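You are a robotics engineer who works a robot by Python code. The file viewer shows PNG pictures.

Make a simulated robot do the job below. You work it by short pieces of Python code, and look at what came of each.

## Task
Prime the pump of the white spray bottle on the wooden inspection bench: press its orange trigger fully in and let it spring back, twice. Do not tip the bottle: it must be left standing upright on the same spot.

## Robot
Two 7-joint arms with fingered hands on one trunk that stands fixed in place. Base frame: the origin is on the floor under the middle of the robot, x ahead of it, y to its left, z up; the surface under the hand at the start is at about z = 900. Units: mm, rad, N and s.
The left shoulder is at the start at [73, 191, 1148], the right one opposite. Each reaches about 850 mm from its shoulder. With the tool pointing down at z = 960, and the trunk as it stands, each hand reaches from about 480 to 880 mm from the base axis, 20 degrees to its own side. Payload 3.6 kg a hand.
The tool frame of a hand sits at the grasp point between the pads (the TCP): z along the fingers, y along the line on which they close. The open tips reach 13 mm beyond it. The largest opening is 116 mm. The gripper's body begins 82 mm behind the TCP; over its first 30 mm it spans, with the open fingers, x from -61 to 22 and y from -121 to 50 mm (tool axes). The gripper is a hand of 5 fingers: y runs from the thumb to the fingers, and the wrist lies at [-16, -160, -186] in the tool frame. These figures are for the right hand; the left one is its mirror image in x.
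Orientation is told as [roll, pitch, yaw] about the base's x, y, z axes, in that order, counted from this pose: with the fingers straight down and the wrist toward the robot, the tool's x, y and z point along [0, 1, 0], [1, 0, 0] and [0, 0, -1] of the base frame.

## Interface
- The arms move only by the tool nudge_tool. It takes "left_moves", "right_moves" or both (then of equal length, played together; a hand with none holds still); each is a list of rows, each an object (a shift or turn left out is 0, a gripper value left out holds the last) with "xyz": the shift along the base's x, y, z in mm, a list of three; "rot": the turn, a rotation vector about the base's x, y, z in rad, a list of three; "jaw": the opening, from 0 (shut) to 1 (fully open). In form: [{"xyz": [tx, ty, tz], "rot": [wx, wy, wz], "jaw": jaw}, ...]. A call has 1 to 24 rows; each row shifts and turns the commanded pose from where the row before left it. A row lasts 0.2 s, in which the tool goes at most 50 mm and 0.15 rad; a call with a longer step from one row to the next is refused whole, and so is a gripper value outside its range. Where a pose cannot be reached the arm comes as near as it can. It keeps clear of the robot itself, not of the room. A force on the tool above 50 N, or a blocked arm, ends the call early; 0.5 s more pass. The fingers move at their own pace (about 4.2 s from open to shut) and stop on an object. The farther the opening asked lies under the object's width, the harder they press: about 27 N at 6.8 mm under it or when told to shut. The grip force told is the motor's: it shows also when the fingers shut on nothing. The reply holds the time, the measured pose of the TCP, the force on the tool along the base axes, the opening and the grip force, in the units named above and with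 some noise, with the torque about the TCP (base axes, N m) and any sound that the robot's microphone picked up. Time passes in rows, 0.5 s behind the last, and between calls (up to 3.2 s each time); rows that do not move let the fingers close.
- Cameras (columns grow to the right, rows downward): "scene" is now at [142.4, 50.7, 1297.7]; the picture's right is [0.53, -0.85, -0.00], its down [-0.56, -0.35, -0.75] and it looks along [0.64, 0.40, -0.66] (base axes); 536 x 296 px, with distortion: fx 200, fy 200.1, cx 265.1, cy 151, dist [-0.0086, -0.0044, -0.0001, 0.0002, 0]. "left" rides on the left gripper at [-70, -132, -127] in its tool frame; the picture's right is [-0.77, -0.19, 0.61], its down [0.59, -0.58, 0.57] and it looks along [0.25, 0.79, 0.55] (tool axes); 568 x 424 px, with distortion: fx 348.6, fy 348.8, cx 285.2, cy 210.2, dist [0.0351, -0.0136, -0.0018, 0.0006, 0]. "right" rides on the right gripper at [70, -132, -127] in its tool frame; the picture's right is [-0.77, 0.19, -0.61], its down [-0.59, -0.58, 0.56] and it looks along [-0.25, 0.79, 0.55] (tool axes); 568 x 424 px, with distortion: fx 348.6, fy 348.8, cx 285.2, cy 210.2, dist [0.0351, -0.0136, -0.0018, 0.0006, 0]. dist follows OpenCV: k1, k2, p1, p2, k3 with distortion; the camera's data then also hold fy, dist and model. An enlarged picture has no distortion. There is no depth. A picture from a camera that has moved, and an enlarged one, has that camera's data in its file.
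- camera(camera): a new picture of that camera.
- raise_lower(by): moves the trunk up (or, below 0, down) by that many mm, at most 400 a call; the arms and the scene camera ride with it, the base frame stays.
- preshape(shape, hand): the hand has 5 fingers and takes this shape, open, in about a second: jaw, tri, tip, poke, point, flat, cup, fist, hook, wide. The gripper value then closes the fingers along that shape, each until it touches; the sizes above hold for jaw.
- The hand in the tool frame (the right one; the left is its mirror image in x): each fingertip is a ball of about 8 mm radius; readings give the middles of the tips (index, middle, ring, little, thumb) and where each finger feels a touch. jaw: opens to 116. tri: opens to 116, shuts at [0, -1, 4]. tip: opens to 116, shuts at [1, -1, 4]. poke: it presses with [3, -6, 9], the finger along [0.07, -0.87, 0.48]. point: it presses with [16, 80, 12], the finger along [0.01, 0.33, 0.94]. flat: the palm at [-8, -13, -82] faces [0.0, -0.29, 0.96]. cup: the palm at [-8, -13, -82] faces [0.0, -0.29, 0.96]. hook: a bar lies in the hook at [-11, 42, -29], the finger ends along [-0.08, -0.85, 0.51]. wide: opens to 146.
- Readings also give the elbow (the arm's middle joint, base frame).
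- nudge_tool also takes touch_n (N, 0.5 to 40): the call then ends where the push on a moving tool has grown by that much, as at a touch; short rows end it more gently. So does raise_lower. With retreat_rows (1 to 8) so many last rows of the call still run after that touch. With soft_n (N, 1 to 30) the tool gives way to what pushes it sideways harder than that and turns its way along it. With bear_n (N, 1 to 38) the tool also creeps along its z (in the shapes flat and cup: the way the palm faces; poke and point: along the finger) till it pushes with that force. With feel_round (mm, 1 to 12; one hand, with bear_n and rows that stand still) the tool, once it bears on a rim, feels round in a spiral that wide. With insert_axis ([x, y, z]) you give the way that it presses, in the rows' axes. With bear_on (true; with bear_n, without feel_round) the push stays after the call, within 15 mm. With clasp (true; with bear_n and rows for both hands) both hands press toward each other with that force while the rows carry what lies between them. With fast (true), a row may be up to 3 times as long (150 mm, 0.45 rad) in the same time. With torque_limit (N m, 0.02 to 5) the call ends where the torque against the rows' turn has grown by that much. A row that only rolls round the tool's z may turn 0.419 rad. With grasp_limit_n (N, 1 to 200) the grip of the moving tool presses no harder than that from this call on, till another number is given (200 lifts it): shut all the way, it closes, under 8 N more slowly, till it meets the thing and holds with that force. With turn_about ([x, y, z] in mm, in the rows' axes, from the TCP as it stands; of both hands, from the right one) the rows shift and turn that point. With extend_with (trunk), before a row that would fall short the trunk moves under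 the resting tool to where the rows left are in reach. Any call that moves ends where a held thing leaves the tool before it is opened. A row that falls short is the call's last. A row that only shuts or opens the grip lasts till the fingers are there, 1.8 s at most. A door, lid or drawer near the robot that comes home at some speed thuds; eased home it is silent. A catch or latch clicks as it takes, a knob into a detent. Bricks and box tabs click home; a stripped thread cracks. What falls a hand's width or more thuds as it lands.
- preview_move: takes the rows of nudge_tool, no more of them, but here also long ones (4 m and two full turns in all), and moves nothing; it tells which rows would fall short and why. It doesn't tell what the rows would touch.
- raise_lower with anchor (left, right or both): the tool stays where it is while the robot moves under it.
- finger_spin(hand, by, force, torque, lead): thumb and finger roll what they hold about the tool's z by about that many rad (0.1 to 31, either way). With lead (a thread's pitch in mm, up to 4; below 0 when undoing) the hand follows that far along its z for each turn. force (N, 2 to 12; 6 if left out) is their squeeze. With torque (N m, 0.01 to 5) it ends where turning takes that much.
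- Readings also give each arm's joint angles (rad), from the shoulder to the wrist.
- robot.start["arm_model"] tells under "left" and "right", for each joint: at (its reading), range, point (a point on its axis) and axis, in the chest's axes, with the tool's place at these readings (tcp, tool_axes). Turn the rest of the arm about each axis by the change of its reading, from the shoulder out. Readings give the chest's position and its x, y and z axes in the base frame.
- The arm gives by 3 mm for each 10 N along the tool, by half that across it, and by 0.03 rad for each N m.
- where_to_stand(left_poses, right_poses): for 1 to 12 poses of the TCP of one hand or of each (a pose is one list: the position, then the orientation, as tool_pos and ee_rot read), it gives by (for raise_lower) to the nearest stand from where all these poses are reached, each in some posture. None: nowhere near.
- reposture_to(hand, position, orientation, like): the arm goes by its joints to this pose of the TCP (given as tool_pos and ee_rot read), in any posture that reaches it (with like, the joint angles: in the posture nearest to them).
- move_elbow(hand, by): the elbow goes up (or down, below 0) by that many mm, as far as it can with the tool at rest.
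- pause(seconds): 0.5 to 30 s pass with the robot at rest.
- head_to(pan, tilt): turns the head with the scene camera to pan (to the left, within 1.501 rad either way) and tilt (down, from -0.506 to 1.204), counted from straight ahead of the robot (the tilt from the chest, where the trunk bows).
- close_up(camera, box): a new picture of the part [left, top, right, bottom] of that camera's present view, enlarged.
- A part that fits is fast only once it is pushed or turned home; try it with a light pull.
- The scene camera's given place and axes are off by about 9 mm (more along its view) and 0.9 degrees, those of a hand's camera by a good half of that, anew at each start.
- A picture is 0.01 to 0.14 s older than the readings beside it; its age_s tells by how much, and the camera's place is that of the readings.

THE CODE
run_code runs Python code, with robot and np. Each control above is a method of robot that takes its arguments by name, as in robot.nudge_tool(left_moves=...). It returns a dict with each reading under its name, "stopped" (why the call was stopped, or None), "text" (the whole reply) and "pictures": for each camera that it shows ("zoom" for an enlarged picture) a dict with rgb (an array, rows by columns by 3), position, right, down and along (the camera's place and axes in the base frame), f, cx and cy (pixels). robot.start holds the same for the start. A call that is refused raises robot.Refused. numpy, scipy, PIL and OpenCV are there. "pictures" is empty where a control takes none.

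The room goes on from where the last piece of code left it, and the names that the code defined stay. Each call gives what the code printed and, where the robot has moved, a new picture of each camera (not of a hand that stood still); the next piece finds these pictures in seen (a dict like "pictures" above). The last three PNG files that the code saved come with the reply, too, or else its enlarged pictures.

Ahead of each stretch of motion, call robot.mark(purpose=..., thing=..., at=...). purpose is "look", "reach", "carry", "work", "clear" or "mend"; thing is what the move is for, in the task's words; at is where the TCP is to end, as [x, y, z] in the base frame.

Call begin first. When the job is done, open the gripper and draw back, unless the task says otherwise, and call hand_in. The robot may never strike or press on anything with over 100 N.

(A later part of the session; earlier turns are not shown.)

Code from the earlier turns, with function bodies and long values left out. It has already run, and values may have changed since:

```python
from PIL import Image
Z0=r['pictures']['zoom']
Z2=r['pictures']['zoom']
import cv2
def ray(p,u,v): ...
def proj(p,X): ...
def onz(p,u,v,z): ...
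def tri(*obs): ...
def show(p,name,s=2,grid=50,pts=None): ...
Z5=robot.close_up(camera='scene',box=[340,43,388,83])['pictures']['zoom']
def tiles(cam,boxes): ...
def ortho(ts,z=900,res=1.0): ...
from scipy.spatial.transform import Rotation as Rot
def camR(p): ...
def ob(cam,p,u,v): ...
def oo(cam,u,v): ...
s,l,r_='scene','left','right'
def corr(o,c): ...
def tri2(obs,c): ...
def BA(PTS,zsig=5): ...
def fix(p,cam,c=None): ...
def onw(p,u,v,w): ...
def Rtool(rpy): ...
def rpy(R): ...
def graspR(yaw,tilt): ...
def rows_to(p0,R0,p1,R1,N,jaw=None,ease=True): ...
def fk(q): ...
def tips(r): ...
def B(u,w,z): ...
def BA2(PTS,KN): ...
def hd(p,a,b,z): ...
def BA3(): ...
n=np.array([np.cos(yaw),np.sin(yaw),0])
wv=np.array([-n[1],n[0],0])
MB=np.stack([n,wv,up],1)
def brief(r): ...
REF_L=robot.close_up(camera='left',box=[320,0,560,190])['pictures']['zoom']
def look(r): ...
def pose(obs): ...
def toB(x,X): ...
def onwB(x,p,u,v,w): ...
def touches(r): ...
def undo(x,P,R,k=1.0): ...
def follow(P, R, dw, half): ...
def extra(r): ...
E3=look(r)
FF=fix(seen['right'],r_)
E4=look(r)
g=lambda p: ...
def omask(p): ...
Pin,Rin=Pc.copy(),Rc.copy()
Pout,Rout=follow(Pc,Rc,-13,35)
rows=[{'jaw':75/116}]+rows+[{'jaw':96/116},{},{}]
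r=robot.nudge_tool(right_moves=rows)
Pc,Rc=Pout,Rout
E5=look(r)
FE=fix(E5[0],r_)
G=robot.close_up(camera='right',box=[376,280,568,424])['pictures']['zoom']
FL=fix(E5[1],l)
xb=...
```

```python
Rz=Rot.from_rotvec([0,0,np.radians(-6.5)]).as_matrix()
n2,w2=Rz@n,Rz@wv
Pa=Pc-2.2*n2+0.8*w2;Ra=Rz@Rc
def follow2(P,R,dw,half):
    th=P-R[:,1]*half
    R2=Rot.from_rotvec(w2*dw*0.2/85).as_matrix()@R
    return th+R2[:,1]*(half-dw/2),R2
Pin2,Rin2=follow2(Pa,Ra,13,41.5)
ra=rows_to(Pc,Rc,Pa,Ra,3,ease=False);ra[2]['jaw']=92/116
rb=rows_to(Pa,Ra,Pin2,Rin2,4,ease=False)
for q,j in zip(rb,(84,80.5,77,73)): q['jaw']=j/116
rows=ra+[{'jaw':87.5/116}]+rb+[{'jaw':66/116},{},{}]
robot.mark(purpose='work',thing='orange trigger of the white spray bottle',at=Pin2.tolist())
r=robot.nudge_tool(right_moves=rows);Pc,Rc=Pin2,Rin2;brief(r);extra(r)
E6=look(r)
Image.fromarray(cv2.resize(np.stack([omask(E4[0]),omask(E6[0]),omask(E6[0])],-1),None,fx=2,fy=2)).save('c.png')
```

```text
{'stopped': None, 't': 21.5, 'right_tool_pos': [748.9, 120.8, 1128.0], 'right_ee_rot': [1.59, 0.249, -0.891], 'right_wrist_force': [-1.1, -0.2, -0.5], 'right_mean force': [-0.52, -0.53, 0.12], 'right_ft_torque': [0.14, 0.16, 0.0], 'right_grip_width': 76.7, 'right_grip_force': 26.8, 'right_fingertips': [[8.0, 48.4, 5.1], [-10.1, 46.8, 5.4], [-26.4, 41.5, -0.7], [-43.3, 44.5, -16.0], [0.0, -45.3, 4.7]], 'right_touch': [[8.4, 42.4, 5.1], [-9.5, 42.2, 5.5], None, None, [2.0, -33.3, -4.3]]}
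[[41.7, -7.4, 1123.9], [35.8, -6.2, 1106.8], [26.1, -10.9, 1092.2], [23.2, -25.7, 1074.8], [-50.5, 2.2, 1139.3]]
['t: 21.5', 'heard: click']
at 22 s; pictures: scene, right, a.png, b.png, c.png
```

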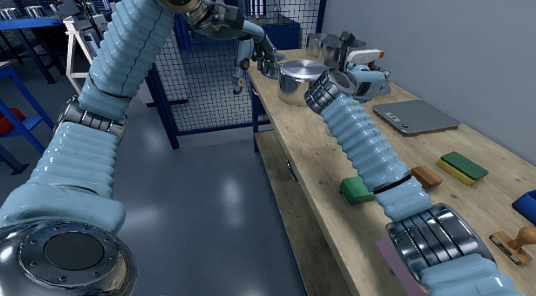

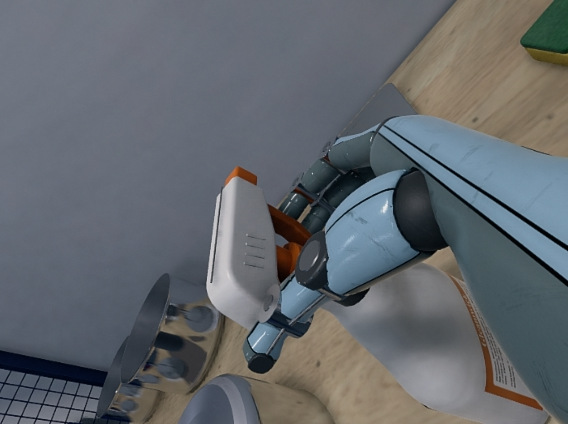

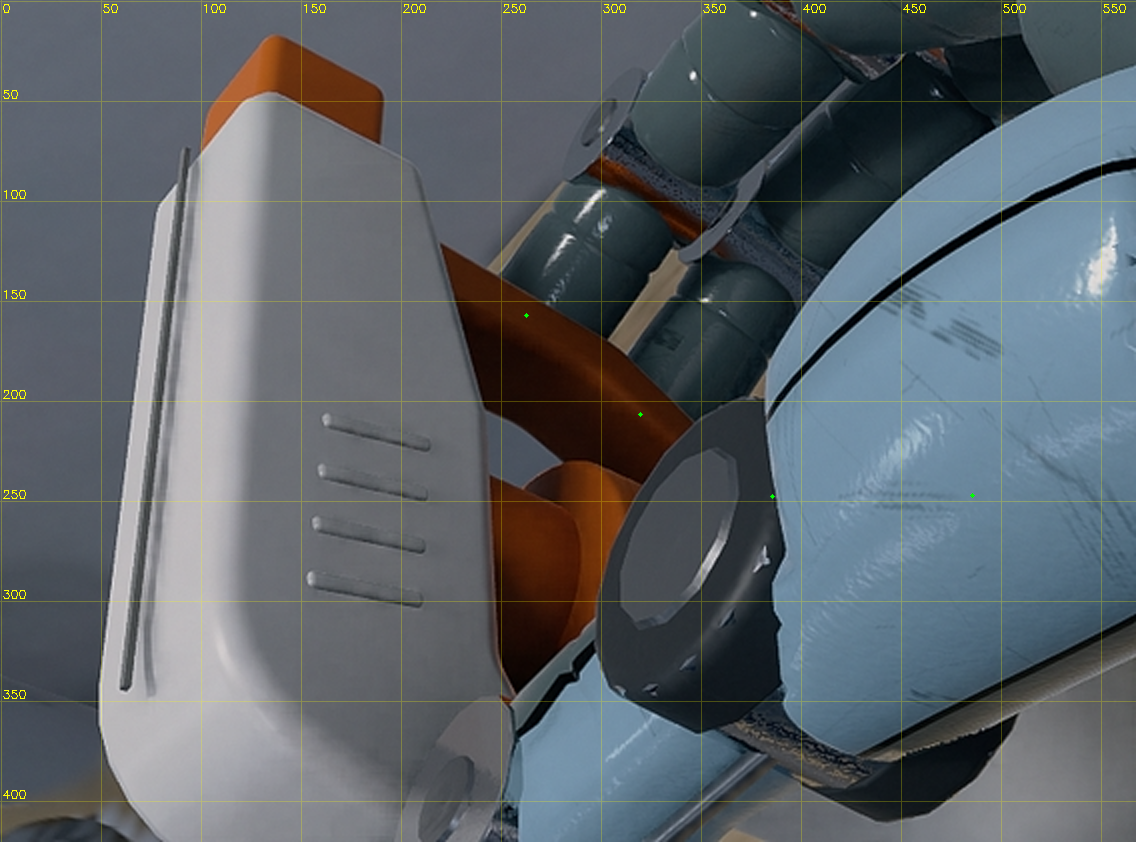

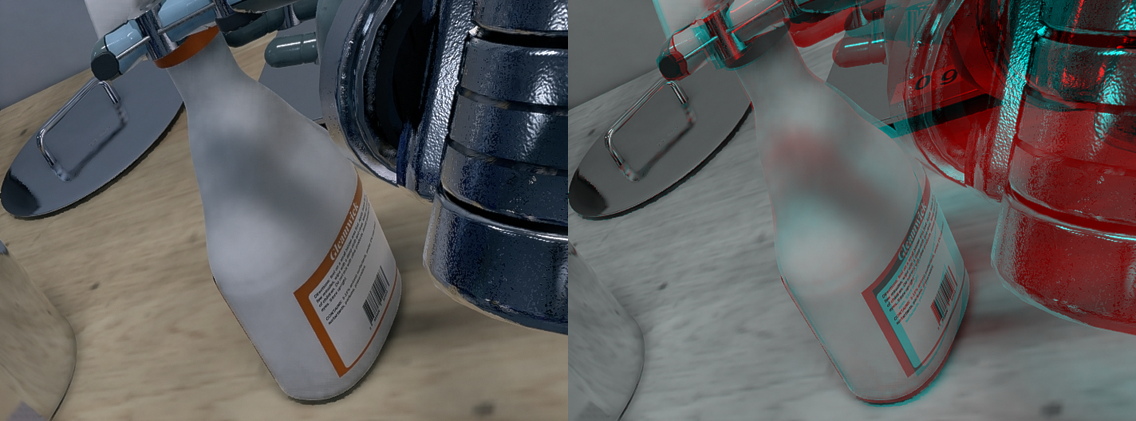

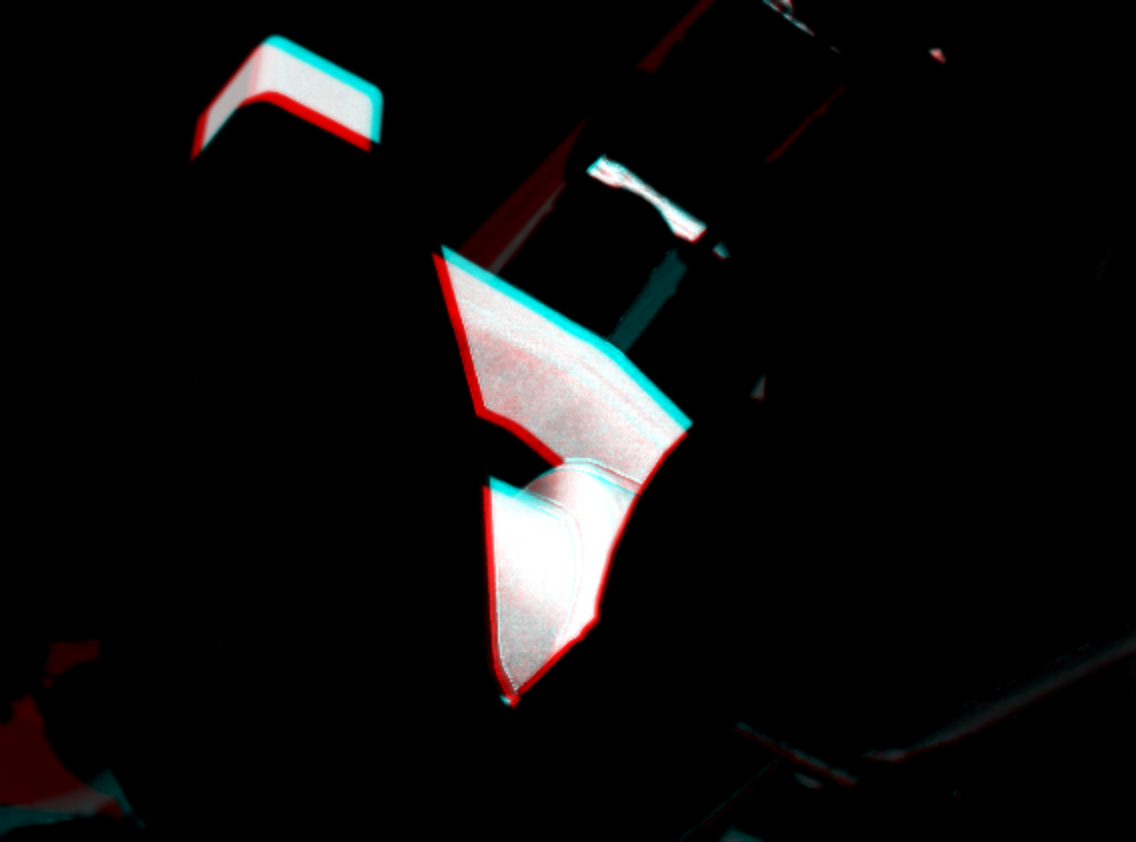

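```python
Pout2,Rout2=follow2(Pc,Rc,-13,35)
rows=rows_to(Pc,Rc,Pout2,Rout2,4,ease=False)
for q,j in zip(rows,(78.5,82,85.5,89)): q['jaw']=j/116
rows=[{'jaw':75/116}]+rows+[{'jaw':1.0}]
robot.mark(purpose='work',thing='orange trigger of the white spray bottle',at=Pout2.tolist())
r=robot.nudge_tool(right_moves=rows);Pc,Rc=Pout2,Rout2;brief(r);extra(r)
Pend=Pc-120*w2+25*n2
print(robot.preview_move(right_moves=rows_to(Pc,Rc,Pend,Rc,8))['text'],Pend)
```

```text
{'stopped': None, 't': 24.1, 'right_tool_pos': [753.4, 114.9, 1129.0], 'right_ee_rot': [1.588, 0.21, -0.89], 'right_wrist_force': [0.2, -0.5, 0.5], 'right_ft_torque': [-0.03, -0.02, -0.01], 'right_grip_width': 114.3, 'right_grip_force': 0.0, 'right_fingertips': [[8.1, 64.2, 4.9], [-9.6, 65.9, 5.2], [-27.1, 65.9, -0.5], [-44.3, 66.8, -19.5], [1.7, -64.6, 4.1]]}
[[64.6, -10.2, 1123.6], [62.6, -9.4, 1106.0], [58.4, -14.4, 1088.8], [53.7, -32.7, 1071.4], [-62.1, 2.5, 1144.2]]
['t: 24.1']
every row is in reach
right fingertips at the last pose, as now bent (base frame): [[720.0, -27.0, 1122.0], [719.0, -25.0, 1104.0], [713.0, -25.0, 1087.0], [696.0, -34.0, 1070.0], [639.0, 73.0, 1142.0]] [ 674.731   21.435 1126.696]
at 24 s; pictures: scene, right
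```

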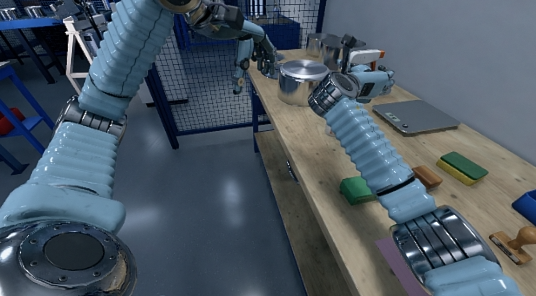

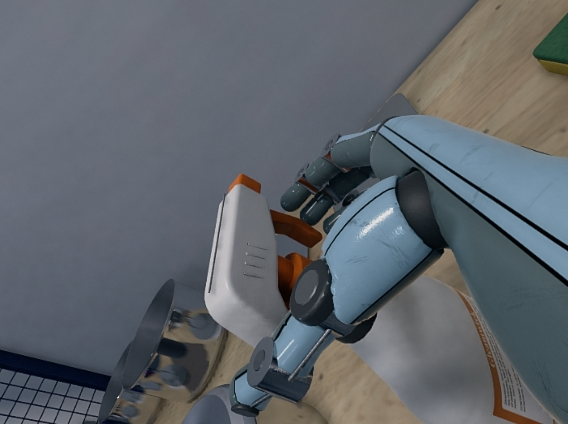

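```python
a=[6,12,18,24,26,24,18,10,4];b=[0,0,0,5,11,15,15,10,4]
rows=[{'xyz':(-i*w2+j*n2).tolist()} for i,j in zip(a,b)]
Pend=Pc-sum(a)*w2+sum(b)*n2
print(robot.preview_move(right_moves=rows)['text'])
robot.mark(purpose='clear',thing='white spray bottle',at=Pend.tolist())
r=robot.nudge_tool(right_moves=rows);Pc=Pend;brief(r);extra(r)
H0=robot.close_up(camera='scene',box=[305,35,415,145])['pictures']['zoom']
H2=robot.close_up(camera='left',box=[320,0,520,200])['pictures']['zoom']
Image.fromarray(np.concatenate([Z0['rgb'],H0['rgb']],1)).save('a.png')
Image.fromarray(np.concatenate([H2['rgb'],np.stack([g(Z2),g(H2),g(H2)],-1)],1)).save('b.png')
H3=robot.close_up(camera='scene',box=[340,43,388,83])['pictures']['zoom']
Image.fromarray(np.concatenate([Z5['rgb'],H3['rgb']],1)).save('c.png')
```

```text
every row is in reach
right fingertips at the last pose, as now bent (base frame): [[725.0, -68.0, 1122.0], [723.0, -66.0, 1104.0], [717.0, -66.0, 1087.0], [700.0, -75.0, 1070.0], [644.0, 31.0, 1142.0]]
{'stopped': None, 't': 26.3, 'right_tool_pos': [681.5, -21.0, 1126.0], 'right_ee_rot': [1.588, 0.212, -0.89], 'right_wrist_force': [-0.4, 0.1, -0.4], 'right_ft_torque': [0.0, 0.01, 0.02], 'right_grip_width': 114.3, 'right_grip_force': 0.1, 'right_fingertips': [[8.1, 64.2, 4.9], [-9.6, 65.9, 5.2], [-27.1, 65.9, -0.5], [-44.3, 66.8, -19.5], [1.7, -64.6, 4.1]]}
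[[109.6, -157.2, 1120.5], [107.7, -156.4, 1102.8], [103.4, -161.4, 1085.6], [98.6, -179.7, 1068.3], [-17.0, -144.5, 1141.3]]
['t: 26.3']
at 26 s; pictures: scene, right, a.png, b.png, c.png
```

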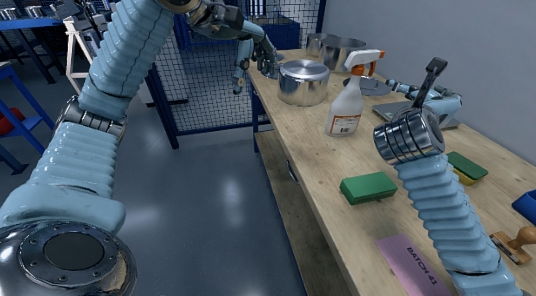

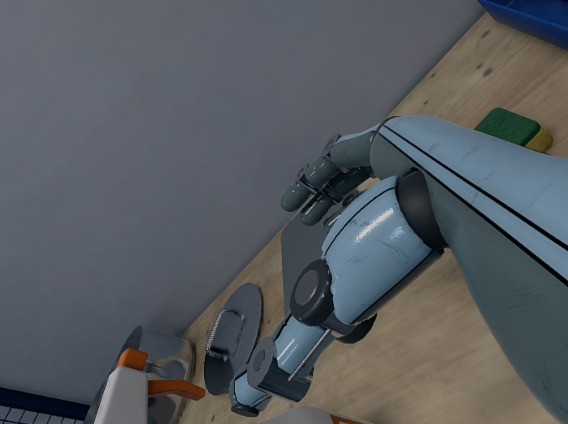

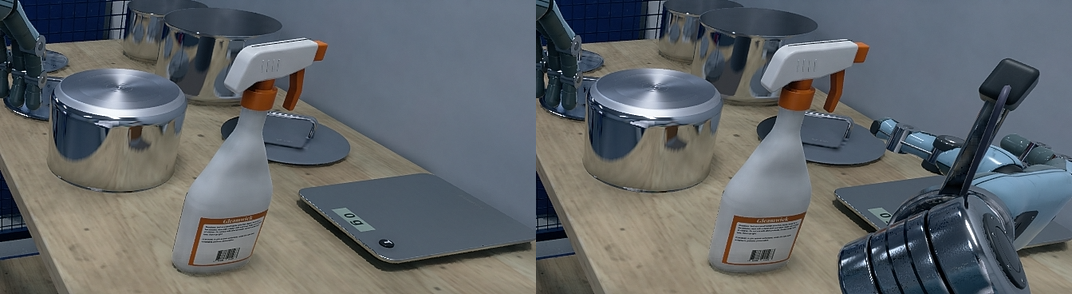

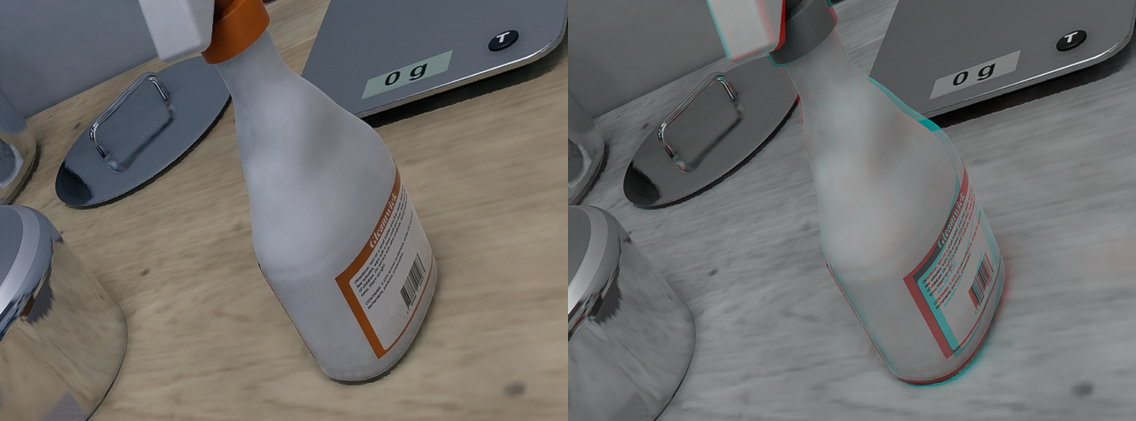

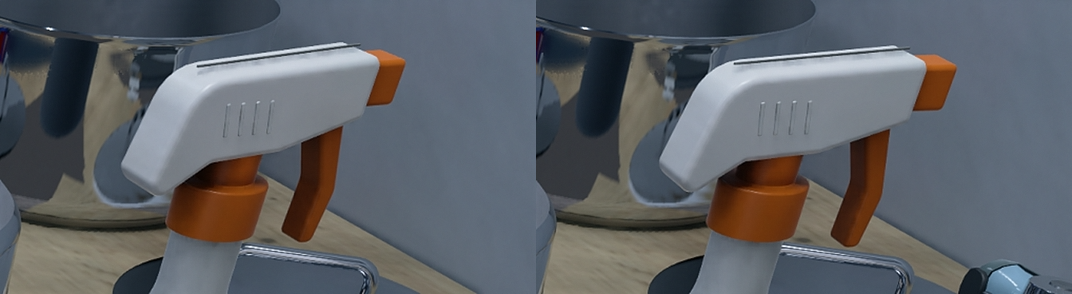

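Request:
hand_in()

```text
Handed in.
```

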